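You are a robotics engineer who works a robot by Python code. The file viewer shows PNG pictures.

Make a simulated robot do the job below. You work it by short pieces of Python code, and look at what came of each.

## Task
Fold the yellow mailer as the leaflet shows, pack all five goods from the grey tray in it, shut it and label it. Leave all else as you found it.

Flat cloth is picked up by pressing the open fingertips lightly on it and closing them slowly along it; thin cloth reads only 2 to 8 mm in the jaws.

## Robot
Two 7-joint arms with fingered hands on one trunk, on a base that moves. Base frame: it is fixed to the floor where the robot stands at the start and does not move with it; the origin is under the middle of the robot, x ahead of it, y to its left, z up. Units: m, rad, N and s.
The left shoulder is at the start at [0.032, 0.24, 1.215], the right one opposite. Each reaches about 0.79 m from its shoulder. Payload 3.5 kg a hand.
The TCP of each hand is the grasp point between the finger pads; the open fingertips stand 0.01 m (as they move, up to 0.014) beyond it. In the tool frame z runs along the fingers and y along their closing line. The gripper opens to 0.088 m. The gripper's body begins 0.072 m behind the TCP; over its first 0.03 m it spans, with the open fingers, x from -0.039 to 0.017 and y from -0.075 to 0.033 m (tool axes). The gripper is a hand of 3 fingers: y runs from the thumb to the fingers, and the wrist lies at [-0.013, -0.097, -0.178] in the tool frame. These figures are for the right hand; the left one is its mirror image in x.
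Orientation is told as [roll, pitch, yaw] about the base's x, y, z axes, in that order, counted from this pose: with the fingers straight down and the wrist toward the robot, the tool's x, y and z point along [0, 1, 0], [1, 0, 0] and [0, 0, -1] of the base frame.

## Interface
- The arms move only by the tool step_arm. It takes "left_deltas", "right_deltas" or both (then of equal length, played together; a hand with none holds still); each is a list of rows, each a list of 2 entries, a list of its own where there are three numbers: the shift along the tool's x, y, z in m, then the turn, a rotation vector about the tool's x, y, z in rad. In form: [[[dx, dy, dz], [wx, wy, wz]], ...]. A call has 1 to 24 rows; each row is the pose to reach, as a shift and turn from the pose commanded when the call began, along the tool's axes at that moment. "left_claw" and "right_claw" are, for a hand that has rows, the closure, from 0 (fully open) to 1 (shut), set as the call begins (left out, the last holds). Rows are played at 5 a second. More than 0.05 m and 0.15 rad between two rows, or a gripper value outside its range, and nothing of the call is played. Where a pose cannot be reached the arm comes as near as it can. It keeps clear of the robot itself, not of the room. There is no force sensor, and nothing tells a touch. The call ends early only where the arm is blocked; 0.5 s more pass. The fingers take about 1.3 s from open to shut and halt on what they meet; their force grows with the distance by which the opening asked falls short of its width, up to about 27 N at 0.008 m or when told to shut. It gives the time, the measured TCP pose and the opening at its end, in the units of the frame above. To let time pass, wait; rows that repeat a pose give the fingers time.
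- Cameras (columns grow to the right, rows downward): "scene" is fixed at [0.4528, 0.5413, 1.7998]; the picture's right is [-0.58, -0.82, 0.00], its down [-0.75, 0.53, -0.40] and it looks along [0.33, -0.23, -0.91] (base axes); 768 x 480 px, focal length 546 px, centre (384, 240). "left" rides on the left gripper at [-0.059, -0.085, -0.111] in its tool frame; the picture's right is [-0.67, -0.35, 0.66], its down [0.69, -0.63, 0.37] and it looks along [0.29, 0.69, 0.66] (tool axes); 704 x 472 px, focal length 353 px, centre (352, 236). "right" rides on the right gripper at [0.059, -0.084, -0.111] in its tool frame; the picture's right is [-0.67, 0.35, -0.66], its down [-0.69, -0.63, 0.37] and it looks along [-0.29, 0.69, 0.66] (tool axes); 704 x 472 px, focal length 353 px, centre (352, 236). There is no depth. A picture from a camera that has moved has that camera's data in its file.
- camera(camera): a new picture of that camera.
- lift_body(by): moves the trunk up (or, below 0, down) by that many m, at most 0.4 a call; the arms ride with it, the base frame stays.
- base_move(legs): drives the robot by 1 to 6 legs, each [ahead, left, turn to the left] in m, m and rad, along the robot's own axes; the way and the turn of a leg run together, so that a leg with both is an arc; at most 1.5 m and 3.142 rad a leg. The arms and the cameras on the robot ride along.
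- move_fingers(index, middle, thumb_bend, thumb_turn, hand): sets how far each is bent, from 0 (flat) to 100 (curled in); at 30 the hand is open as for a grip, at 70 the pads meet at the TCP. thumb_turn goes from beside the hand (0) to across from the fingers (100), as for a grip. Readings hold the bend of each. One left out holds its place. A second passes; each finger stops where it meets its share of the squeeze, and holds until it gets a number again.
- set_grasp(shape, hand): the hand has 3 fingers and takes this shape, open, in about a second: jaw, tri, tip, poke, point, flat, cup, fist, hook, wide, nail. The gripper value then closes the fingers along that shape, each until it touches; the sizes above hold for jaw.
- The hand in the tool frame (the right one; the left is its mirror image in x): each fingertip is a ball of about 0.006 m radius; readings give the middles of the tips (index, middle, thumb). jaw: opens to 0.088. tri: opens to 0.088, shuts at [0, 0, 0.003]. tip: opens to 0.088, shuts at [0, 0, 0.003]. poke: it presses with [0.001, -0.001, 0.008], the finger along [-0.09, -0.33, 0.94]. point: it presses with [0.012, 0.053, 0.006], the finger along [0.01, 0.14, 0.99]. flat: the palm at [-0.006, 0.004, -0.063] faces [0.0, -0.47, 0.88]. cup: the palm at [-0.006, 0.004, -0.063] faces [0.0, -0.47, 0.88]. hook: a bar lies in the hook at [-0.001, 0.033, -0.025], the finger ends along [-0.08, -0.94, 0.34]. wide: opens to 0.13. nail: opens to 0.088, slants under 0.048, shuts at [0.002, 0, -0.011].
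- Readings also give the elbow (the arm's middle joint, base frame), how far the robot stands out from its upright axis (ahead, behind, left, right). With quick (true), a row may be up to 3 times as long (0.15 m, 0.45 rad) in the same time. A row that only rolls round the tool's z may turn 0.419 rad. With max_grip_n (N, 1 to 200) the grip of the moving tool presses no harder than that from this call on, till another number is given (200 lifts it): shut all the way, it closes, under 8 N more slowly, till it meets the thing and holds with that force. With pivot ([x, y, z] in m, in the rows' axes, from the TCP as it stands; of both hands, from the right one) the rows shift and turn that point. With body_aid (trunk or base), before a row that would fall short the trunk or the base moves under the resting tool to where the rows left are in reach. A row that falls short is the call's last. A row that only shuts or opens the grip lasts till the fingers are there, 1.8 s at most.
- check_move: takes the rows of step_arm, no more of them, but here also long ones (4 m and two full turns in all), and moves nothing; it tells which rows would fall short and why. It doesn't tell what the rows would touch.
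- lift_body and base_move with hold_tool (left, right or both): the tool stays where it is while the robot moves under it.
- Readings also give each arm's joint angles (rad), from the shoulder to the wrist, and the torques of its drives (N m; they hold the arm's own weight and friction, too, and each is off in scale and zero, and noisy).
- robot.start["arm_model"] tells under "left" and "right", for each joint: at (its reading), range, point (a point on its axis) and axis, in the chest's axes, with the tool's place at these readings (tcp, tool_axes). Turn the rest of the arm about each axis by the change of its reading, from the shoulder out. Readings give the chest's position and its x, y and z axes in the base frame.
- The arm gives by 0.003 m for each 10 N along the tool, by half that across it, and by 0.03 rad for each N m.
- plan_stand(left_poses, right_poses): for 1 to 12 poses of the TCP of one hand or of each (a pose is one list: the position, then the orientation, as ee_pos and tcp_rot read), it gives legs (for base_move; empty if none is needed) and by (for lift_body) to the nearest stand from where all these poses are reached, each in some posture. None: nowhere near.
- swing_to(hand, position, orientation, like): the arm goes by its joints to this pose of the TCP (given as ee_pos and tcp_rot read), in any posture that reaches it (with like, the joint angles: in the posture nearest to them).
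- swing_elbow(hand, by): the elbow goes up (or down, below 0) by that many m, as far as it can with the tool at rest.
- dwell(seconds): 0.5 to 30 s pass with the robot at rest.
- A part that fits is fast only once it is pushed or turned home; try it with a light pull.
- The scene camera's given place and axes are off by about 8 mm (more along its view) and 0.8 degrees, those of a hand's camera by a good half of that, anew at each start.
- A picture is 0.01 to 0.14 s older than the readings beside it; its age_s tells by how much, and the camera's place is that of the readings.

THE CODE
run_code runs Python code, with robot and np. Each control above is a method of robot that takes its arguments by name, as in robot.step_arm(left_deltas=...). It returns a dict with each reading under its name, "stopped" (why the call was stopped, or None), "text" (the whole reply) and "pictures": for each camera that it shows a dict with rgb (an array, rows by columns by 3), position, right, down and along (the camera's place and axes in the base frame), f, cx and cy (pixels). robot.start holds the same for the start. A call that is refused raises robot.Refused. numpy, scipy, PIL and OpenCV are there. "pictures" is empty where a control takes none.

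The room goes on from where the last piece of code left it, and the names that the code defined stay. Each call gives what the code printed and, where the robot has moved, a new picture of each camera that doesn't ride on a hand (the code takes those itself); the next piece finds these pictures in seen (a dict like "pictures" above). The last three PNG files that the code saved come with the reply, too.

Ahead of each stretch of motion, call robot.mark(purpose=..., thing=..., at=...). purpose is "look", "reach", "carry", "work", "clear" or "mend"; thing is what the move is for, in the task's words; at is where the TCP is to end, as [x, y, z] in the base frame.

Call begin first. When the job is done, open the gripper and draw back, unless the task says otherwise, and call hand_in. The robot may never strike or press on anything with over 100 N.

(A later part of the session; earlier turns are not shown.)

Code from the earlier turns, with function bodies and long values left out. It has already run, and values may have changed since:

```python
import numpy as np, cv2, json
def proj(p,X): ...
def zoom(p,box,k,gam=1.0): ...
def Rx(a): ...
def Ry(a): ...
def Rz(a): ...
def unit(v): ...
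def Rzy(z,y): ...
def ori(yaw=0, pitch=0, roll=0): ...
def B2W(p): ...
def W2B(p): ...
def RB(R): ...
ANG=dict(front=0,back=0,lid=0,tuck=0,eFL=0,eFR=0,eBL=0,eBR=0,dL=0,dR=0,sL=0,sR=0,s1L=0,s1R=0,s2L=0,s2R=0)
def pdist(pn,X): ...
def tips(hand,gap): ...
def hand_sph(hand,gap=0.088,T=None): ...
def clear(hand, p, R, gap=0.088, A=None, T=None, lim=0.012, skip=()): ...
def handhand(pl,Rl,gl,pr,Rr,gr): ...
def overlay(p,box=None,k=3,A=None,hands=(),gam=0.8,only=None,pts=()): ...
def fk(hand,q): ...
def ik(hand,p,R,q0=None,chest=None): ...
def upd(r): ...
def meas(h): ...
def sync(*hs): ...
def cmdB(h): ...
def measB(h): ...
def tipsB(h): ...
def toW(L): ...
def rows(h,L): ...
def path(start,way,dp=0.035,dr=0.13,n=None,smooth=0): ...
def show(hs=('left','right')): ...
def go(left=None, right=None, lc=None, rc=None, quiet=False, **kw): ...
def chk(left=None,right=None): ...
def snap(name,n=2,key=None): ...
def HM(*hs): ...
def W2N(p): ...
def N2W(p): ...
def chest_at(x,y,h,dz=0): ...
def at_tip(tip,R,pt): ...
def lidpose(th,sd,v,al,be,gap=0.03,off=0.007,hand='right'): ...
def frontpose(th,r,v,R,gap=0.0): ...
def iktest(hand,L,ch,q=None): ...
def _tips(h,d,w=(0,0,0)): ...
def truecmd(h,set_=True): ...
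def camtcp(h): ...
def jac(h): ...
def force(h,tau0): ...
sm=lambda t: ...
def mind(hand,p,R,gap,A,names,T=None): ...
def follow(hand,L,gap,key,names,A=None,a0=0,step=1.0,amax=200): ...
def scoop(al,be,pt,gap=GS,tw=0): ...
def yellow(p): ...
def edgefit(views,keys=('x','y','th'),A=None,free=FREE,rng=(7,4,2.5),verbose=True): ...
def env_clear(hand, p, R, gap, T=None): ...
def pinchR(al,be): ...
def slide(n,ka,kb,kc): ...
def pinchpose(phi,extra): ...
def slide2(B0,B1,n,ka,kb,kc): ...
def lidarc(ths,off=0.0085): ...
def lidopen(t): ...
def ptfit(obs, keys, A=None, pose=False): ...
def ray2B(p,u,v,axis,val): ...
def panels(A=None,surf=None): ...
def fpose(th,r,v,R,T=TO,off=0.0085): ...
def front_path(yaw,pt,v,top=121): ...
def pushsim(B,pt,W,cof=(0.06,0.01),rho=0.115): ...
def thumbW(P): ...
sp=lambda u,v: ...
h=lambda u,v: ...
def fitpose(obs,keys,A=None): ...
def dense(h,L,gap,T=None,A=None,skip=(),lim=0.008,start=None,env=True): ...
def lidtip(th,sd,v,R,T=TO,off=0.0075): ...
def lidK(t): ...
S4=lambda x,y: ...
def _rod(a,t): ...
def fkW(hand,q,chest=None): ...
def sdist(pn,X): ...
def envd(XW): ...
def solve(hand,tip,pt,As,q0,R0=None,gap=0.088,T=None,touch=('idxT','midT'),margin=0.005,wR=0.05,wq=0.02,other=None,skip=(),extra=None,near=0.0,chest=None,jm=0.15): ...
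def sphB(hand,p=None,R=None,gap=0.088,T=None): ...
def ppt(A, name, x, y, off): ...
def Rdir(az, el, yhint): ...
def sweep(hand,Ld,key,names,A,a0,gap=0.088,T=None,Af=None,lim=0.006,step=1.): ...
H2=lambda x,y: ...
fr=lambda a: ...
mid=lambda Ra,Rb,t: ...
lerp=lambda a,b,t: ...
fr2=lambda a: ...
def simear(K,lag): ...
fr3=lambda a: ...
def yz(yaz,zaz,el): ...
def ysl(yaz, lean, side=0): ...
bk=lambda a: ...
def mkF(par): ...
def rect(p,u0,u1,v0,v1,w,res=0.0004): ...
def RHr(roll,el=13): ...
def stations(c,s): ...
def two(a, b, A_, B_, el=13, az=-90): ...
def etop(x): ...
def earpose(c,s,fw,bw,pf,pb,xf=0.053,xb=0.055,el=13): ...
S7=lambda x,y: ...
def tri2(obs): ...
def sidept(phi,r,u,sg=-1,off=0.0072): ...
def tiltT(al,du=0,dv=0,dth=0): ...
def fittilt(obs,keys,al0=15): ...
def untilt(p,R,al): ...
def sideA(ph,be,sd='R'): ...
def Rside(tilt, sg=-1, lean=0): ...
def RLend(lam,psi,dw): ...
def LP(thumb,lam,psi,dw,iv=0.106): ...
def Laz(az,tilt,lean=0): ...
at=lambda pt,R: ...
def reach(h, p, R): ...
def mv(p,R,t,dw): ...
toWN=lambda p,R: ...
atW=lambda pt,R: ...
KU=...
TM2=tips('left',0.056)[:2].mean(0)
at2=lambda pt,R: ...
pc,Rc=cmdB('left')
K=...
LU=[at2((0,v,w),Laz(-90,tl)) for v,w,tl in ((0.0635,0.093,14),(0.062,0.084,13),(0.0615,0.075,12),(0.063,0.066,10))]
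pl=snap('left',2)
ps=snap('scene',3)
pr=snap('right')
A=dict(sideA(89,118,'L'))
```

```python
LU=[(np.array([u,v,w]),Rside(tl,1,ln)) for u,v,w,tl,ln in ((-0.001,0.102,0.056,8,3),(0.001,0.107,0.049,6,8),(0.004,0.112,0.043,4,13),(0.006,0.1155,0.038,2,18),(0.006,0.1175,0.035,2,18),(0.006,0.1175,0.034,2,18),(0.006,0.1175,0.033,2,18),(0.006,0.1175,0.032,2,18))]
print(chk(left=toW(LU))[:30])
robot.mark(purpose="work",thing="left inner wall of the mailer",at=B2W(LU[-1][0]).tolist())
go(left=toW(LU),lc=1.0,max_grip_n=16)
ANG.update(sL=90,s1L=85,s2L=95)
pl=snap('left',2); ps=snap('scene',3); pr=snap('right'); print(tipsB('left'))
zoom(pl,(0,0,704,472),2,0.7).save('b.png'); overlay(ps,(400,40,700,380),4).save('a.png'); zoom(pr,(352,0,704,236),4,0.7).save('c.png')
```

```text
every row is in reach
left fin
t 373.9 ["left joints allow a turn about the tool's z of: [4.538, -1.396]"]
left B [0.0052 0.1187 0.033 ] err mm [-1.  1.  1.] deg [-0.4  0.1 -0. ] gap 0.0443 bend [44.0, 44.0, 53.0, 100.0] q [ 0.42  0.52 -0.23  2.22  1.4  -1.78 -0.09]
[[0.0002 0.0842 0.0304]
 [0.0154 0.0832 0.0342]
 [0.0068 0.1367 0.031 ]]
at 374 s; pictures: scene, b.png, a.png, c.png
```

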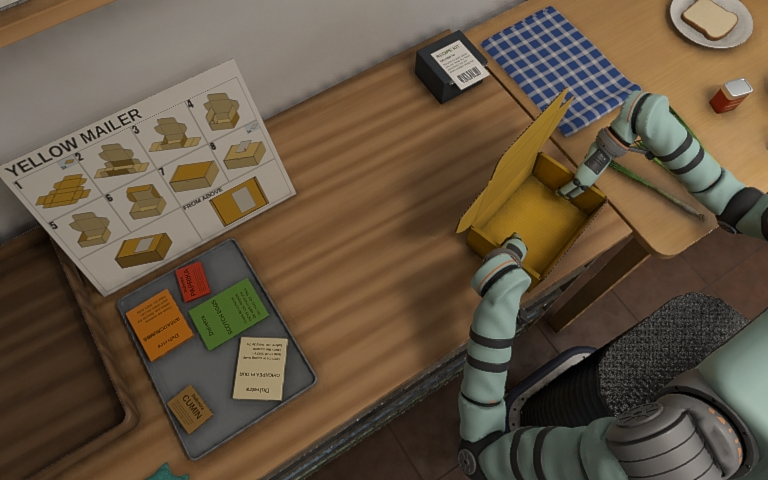

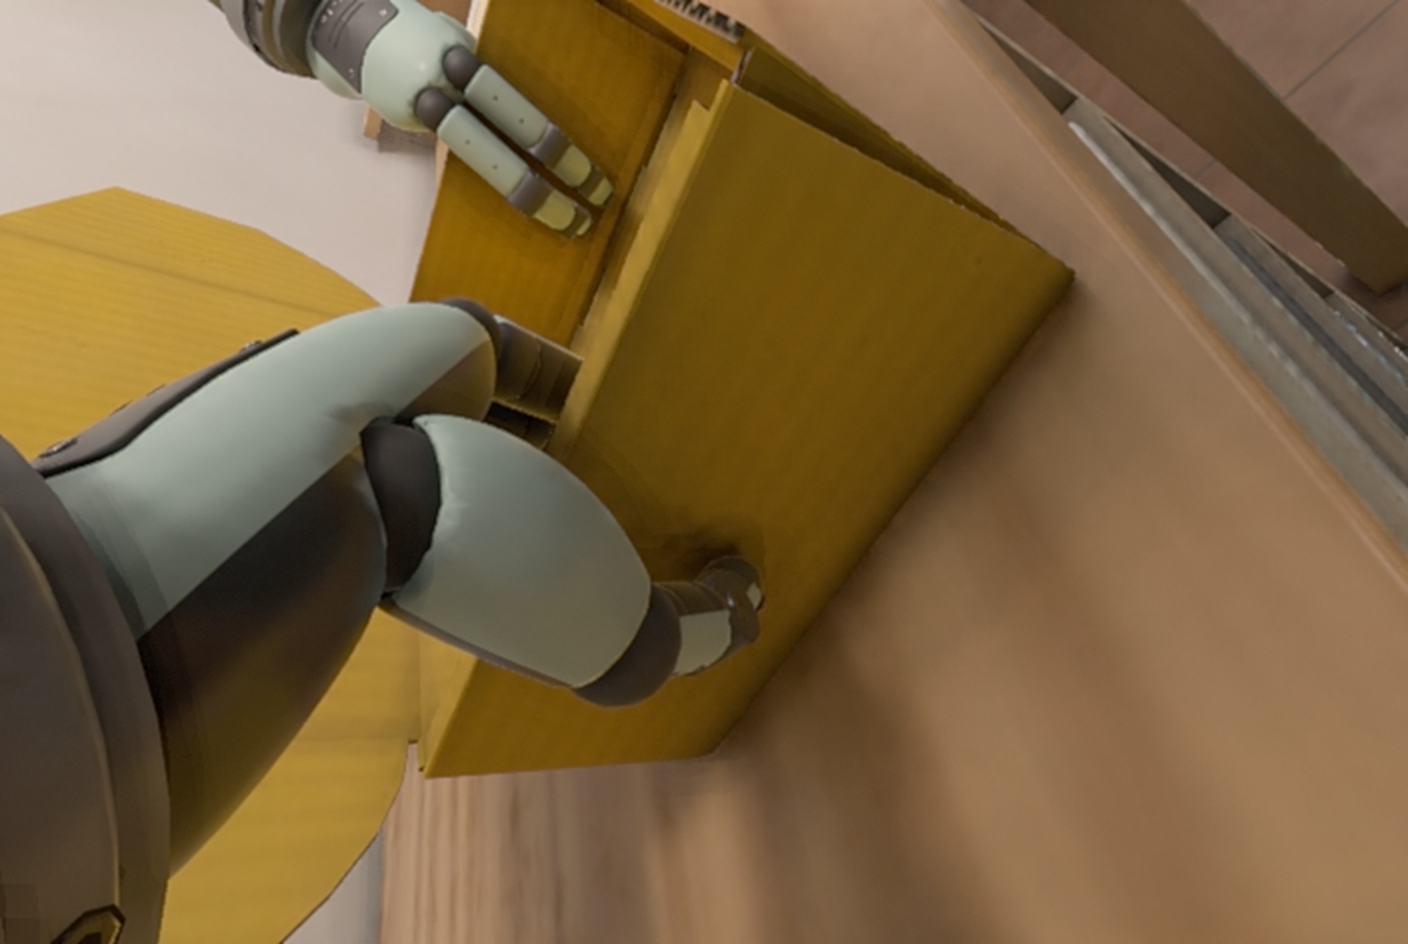

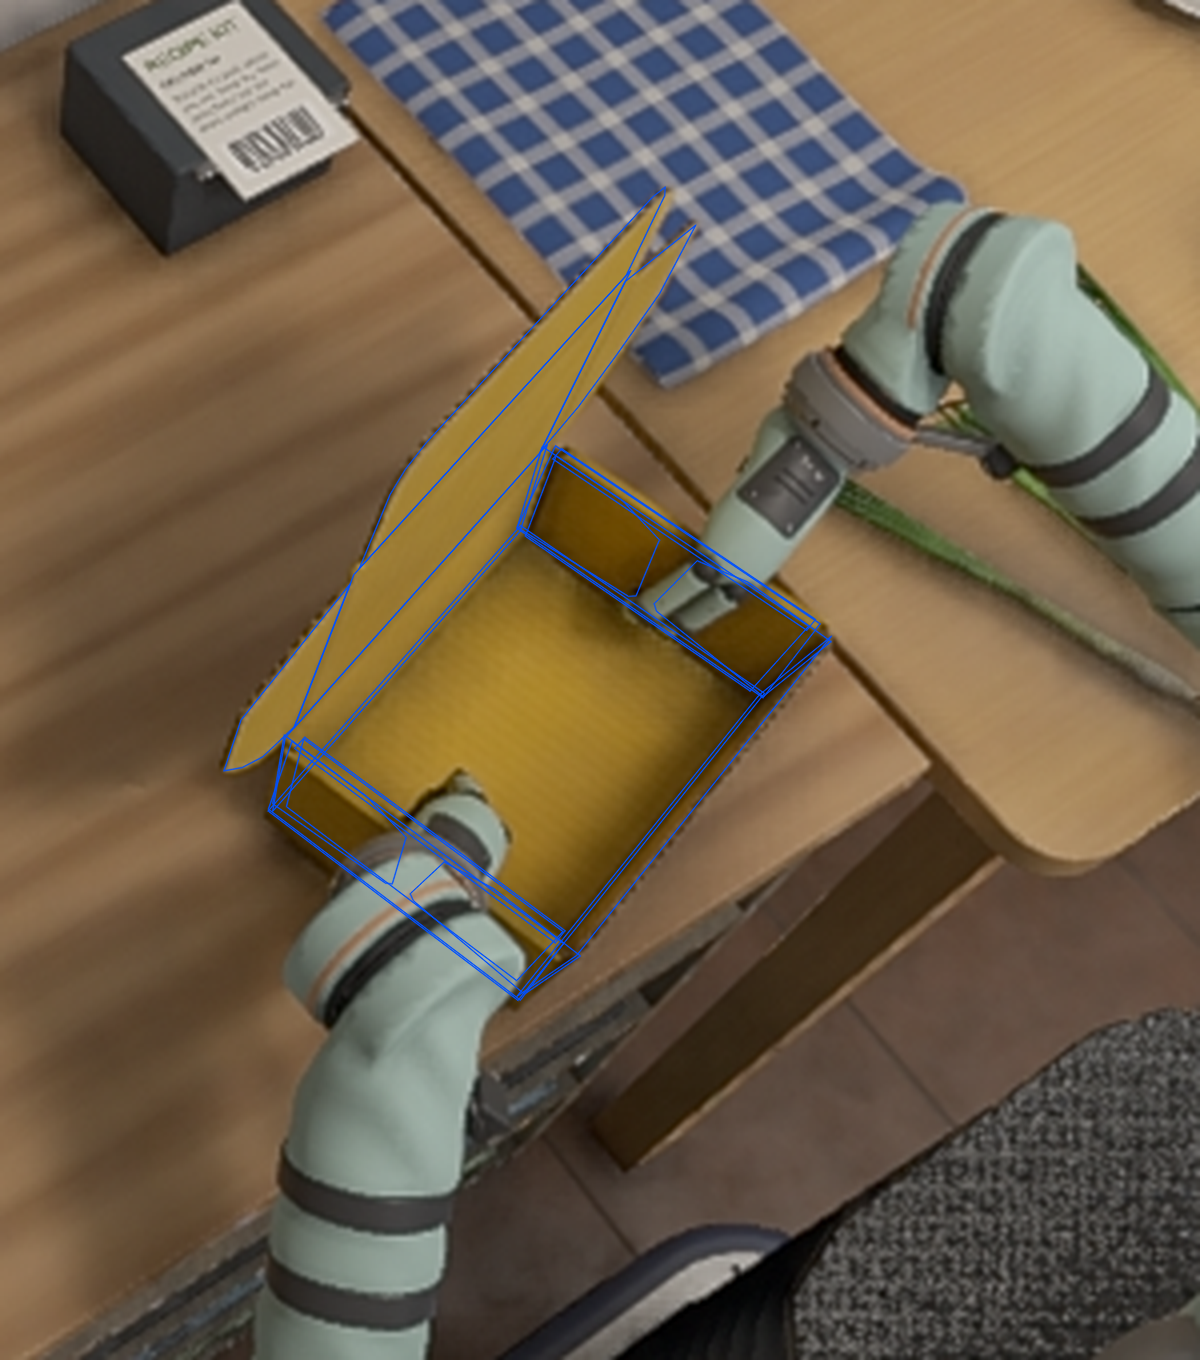

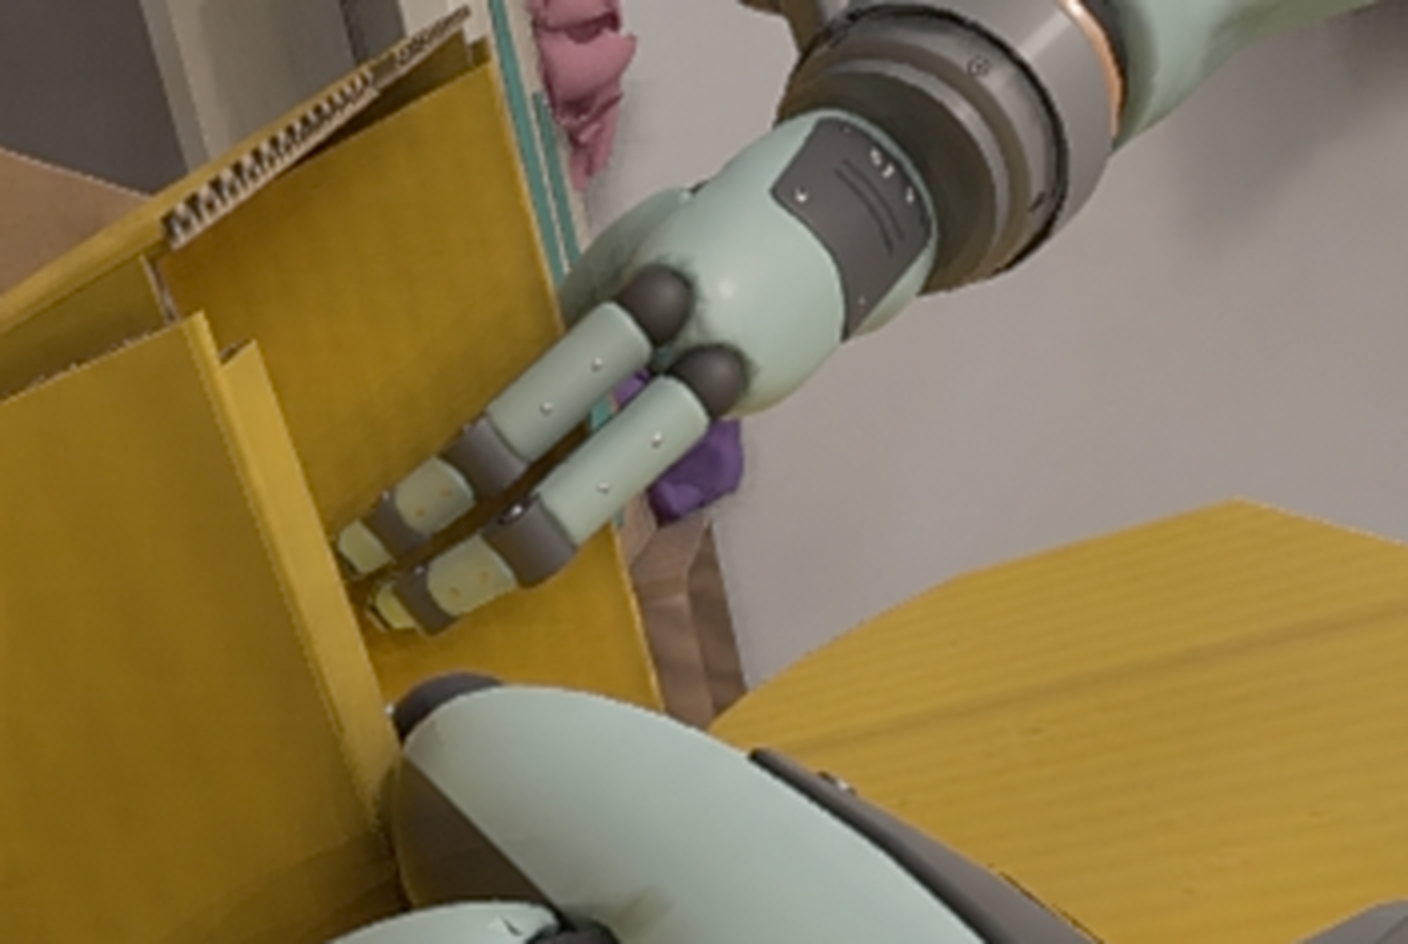

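```python
R=Rside(2,1,18)
go(left=toW([(np.array([0.006,0.1175,w]),R) for w in (0.030,0.028,0.027)]))
pl=snap('left',2); pr=snap('right'); print(tipsB('left'))
zoom(pl,(0,0,704,472),2,0.7).save('b.png'); zoom(pr,(352,0,704,236),4,0.7).save('c.png')
```

```text
t 375.2 ["left joints allow a turn about the tool's z of: [4.538, -1.396]"]
left B [0.0054 0.1181 0.0318] err mm [-0.7  0.5  4.8] deg [-0.5 -0.2 -0.2] gap 0.0272 bend [53.0, 53.0, 80.0, 100.0] q [ 0.41  0.51 -0.23  2.22  1.4  -1.77 -0.11]
[[0.001  0.0928 0.028 ]
 [0.0145 0.0932 0.0326]
 [0.0039 0.1222 0.0327]]
at 375 s; pictures: scene, b.png, c.png
```

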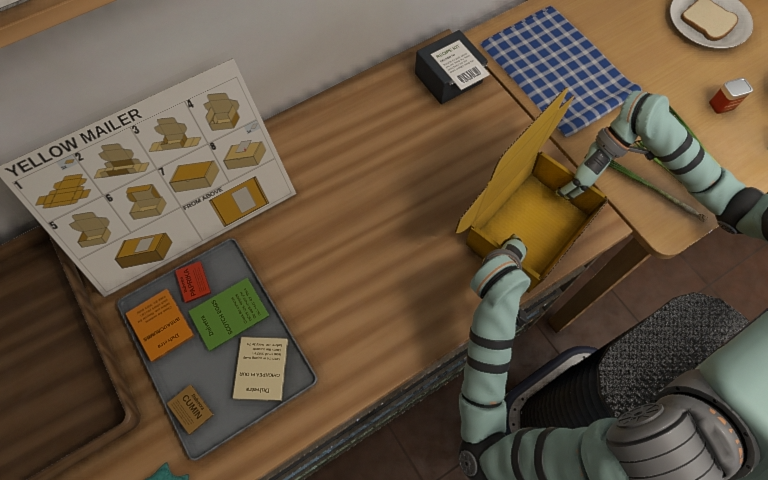

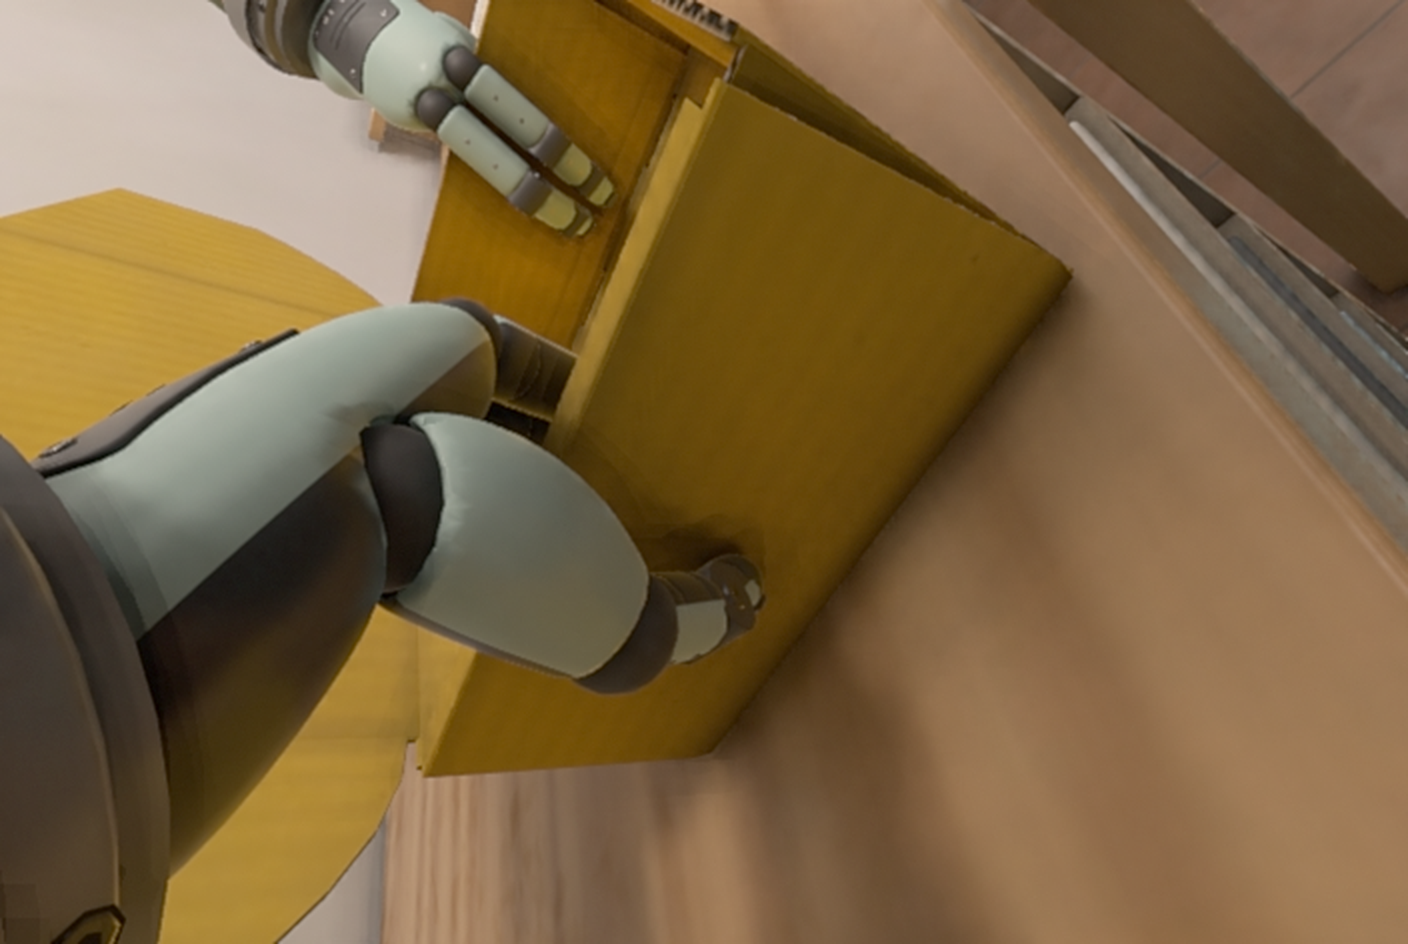

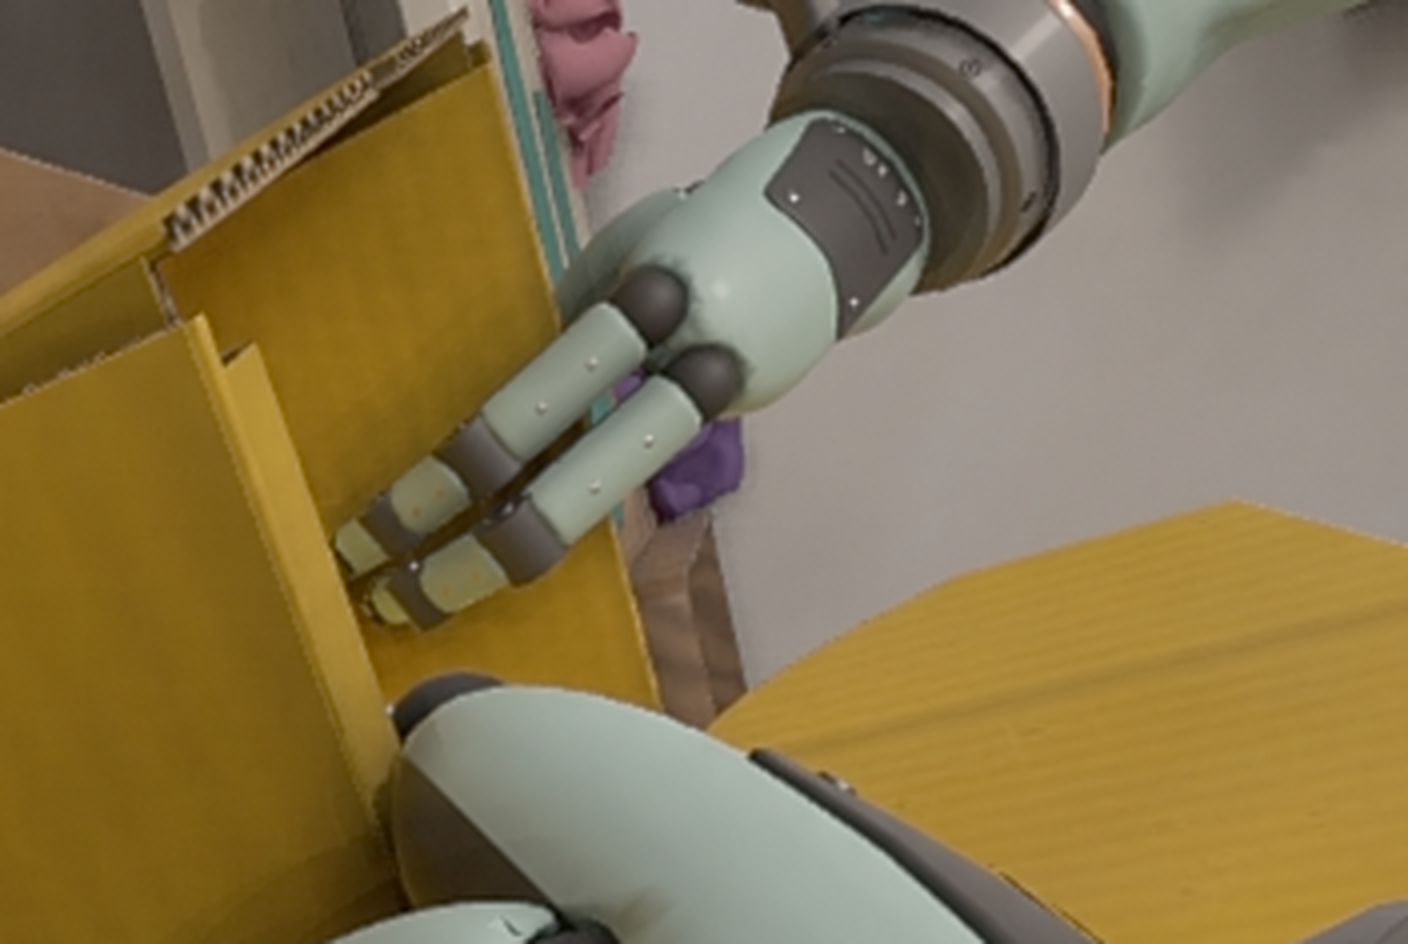

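```python
go(left=toW([(np.array([0.006,0.1175,w]),R) for w in (0.032,0.035,0.037,0.037,0.037)]),lc=1.0,max_grip_n=26)
pl=snap('left',2); pr=snap('right'); print(tipsB('left'))
zoom(pl,(0,0,704,472),2,0.7).save('b.png'); zoom(pr,(352,0,704,236),4,0.7).save('c.png')
```

```text
t 376.2 ["left joints allow a turn about the tool's z of: [4.538, -1.396]"]
left B [0.0082 0.1197 0.0371] err mm [1.6 2.7 0.1] deg [-0.2 -0.   0. ] gap 0.0173 bend [61.0, 61.0, 74.0, 100.0] q [ 0.43  0.53 -0.23  2.22  1.42 -1.78 -0.08]
[[0.0038 0.1034 0.0341]
 [0.0165 0.1018 0.0383]
 [0.0057 0.1194 0.0382]]
at 376 s; pictures: scene, b.png, c.png
```

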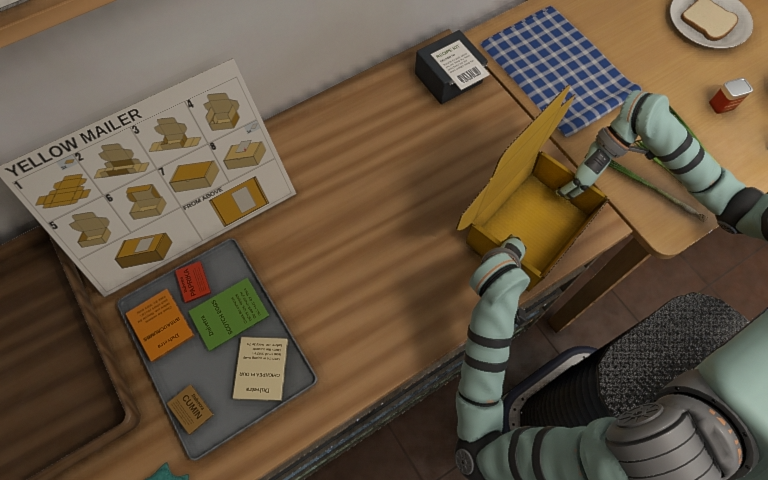

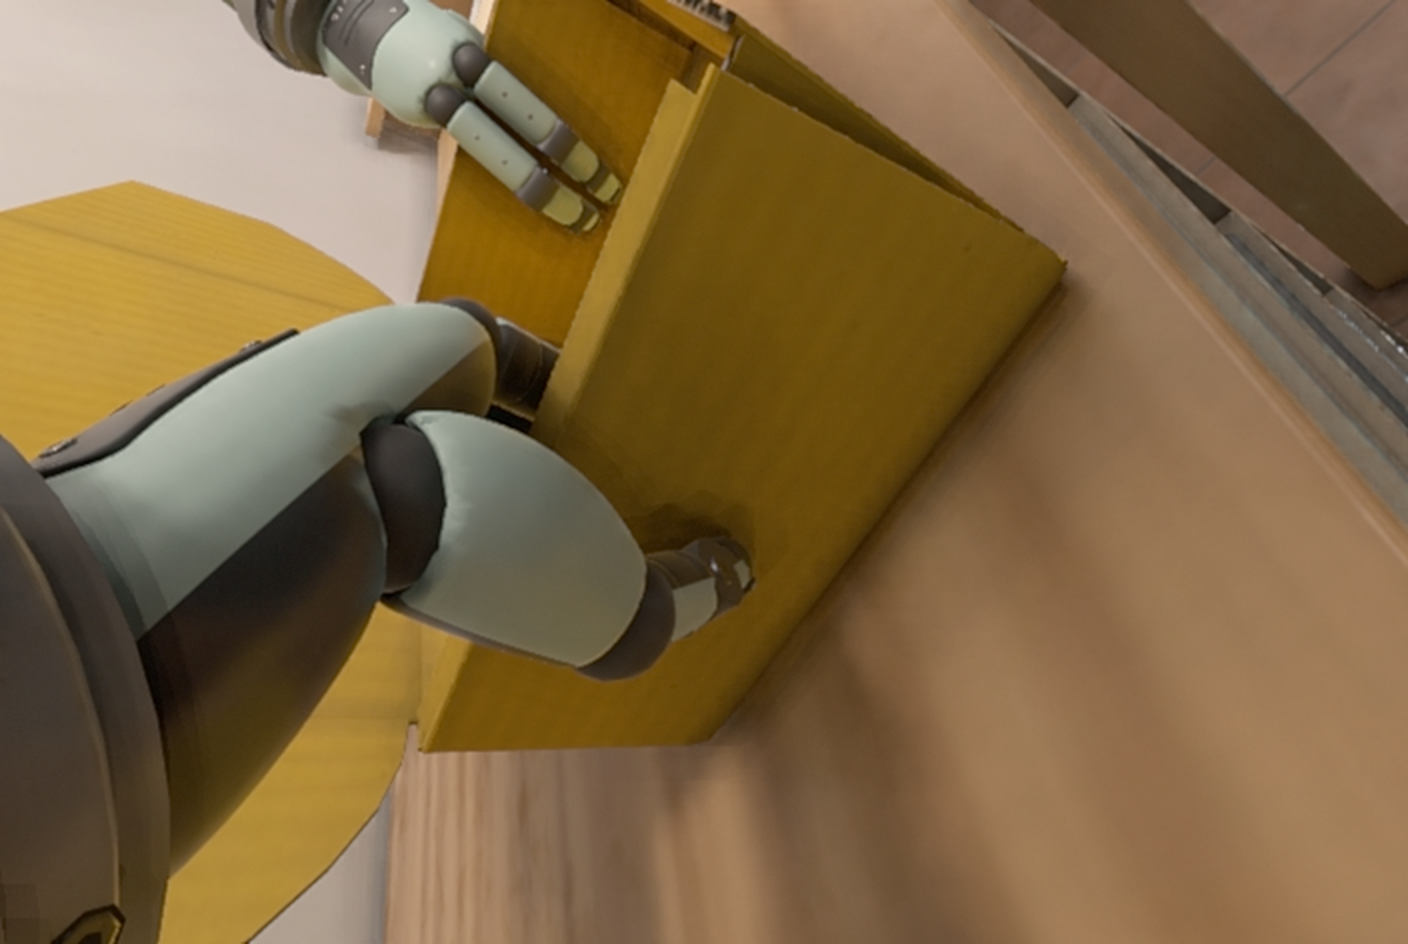

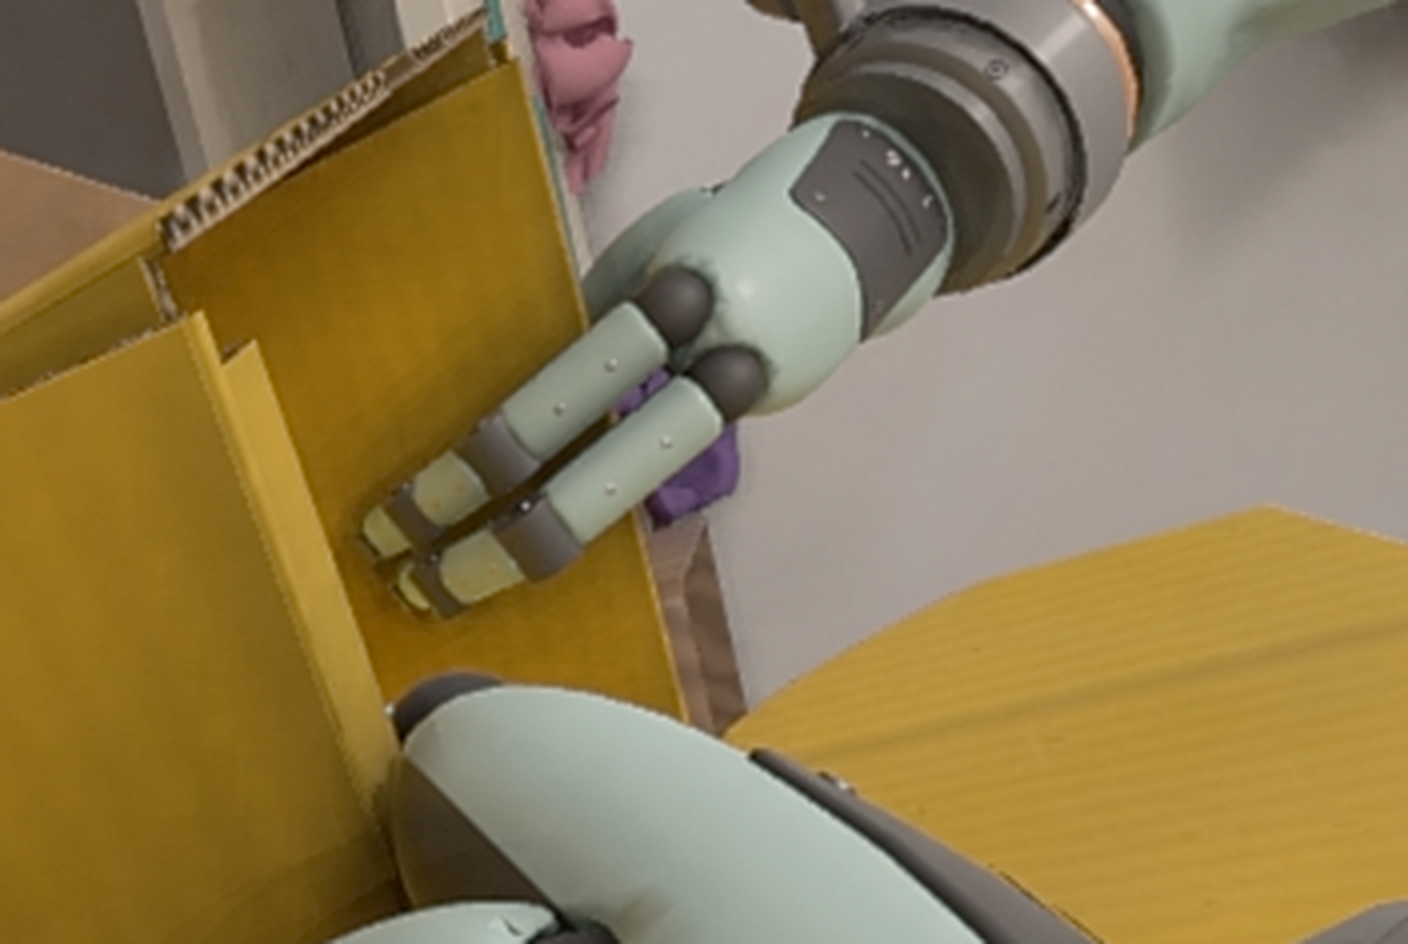

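```python
go(left=toW([(np.array([0.006,0.1185,w]),R) for w in (0.032,0.026,0.020,0.014,0.009,0.009)]),lc=1.0,max_grip_n=8)
pl=snap('left',2); pr=snap('right'); print(tipsB('left'))
zoom(pl,(0,0,704,472),2,0.7).save('b.png'); zoom(pr,(352,0,704,236),4,0.7).save('c.png')
```

```text
t 377.9 ["left joints allow a turn about the tool's z of: [4.363, -1.222]"]
left B [0.0058 0.1188 0.0178] err mm [-0.3  0.2  8.8] deg [-0.9  0.6  0.1] gap 0.0175 bend [61.0, 60.0, 77.0, 100.0] q [ 0.39  0.51 -0.24  2.19  1.38 -1.73 -0.15]
[[0.0027 0.1025 0.014 ]
 [0.0142 0.1008 0.0191]
 [0.006  0.1209 0.0168]]
at 378 s; pictures: scene, b.png, c.png
```

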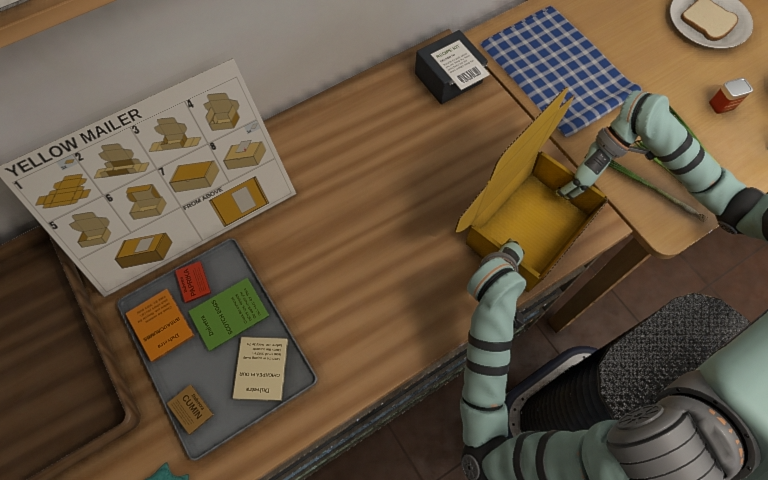

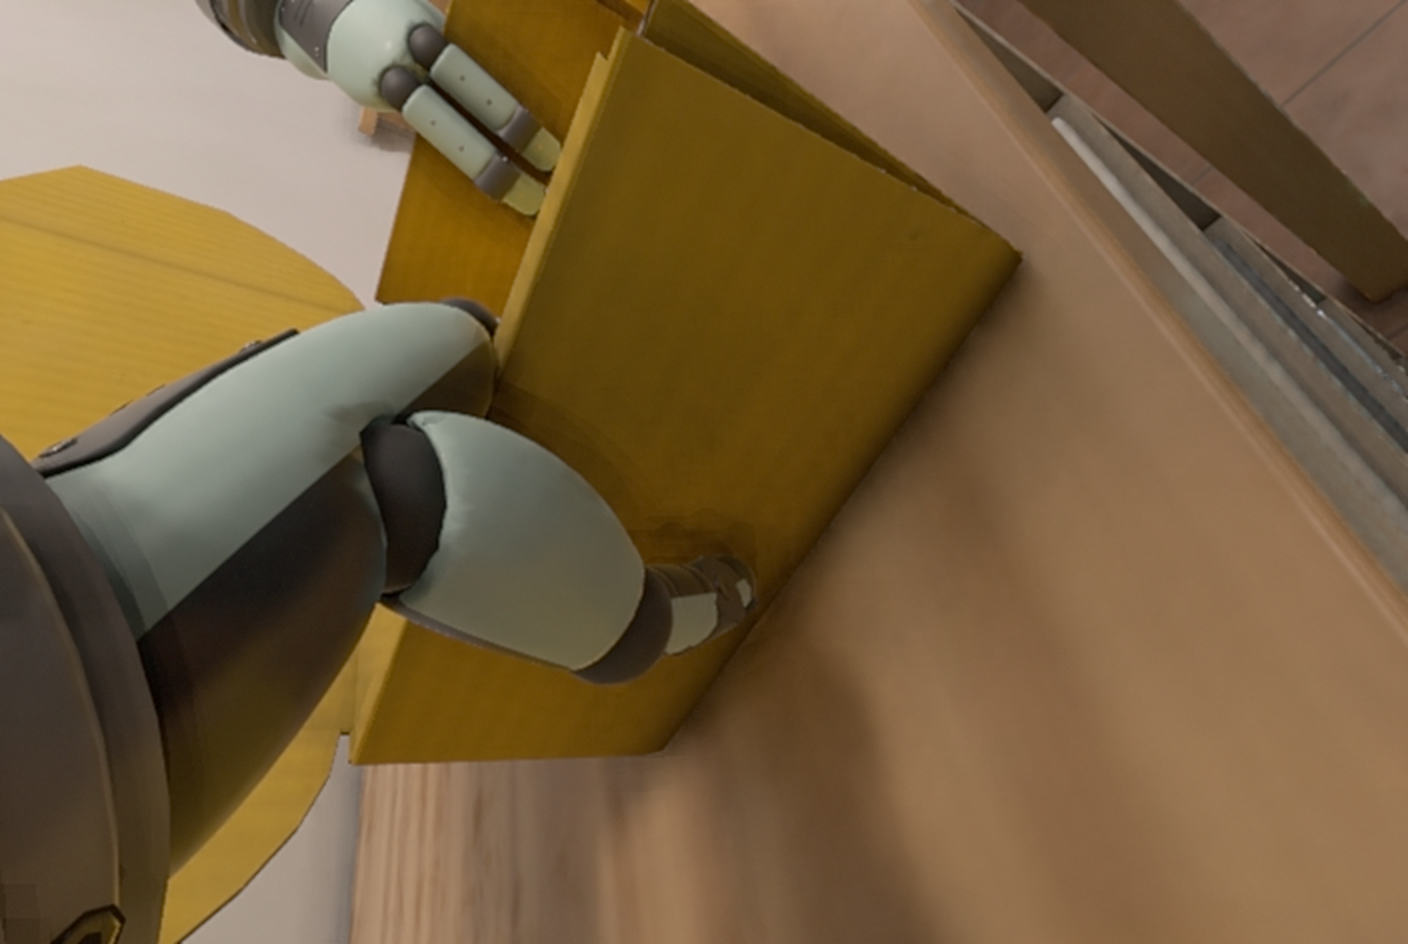

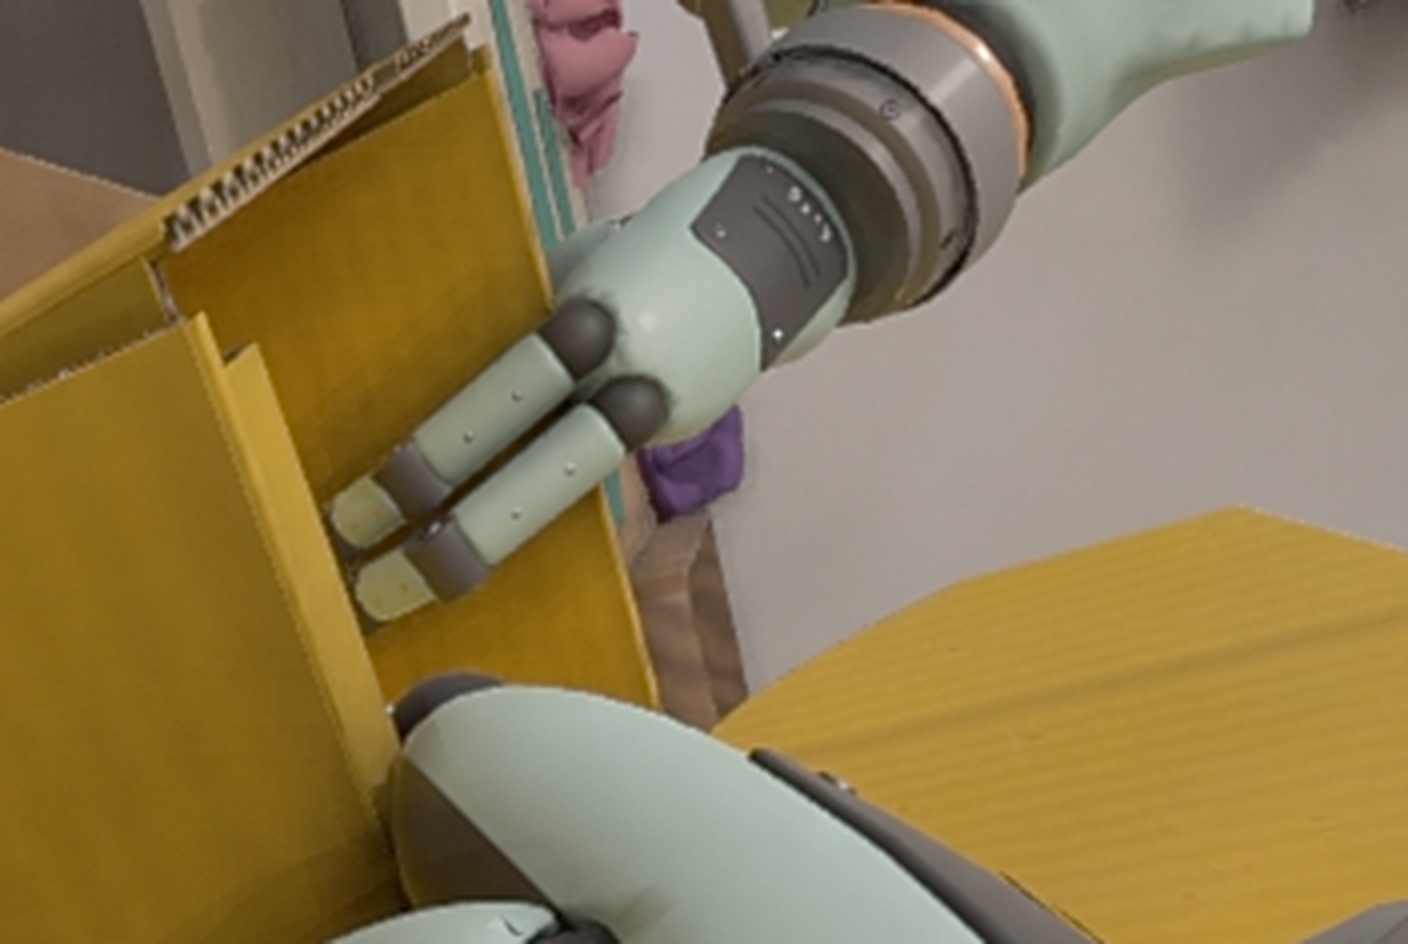

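```python
p0,R0=cmdB('right')
L=toW([(p0+[0,dv_,dw],mid(R0,Rside(2,-1,10),t)) for dv_,dw,t in ((0,0.002,0),(0,0.005,0),(0.002,0.010,0),(0.005,0.022,0.3),(0.007,0.040,0.7),(0.008,0.056,1))])
robot.mark(purpose="clear",thing="right wall of the mailer",at=L[-1][0].tolist())
go(right=L,rc=0.45,max_grip_n=200); print(tipsB('right'))
ps=snap('scene',3); pr=snap('right',3)
overlay(ps,(400,40,700,340),4).save('a.png'); zoom(pr,(0,0,704,472),2,0.7).save('b.png')
uv=proj(pr,B2W([[0.08,0.105,0],[-0.08,0.105,0]])); print(uv)
bx=(int(max(0,uv[:,0].min()-25)),int(max(0,uv[:,1].min()-25)),int(min(704,uv[:,0].max()+40)),int(min(472,uv[:,1].max()+25))); zoom(pr,bx,6,0.55).save('c.png')
```

```text
t 380.1 ["right joints allow a turn about the tool's z of: [2.094, -3.665]"]
right B [-0.0065 -0.1092  0.0655] err mm [-1.  -1.6 -2.5] deg [-0.  -0.1  0.1] gap 0.0495 bend [48.0, 48.0, 47.0, 100.0] q [ 0.81  0.44 -0.26  1.76  1.98 -2.1  -0.32]
[[-0.011  -0.079   0.0621]
 [ 0.0034 -0.0784  0.0656]
 [-0.0057 -0.1396  0.062 ]]
[[406.2791 213.292 ]
 [319.4707  77.4935]]
at 380 s; pictures: scene, a.png, b.png, c.png
```

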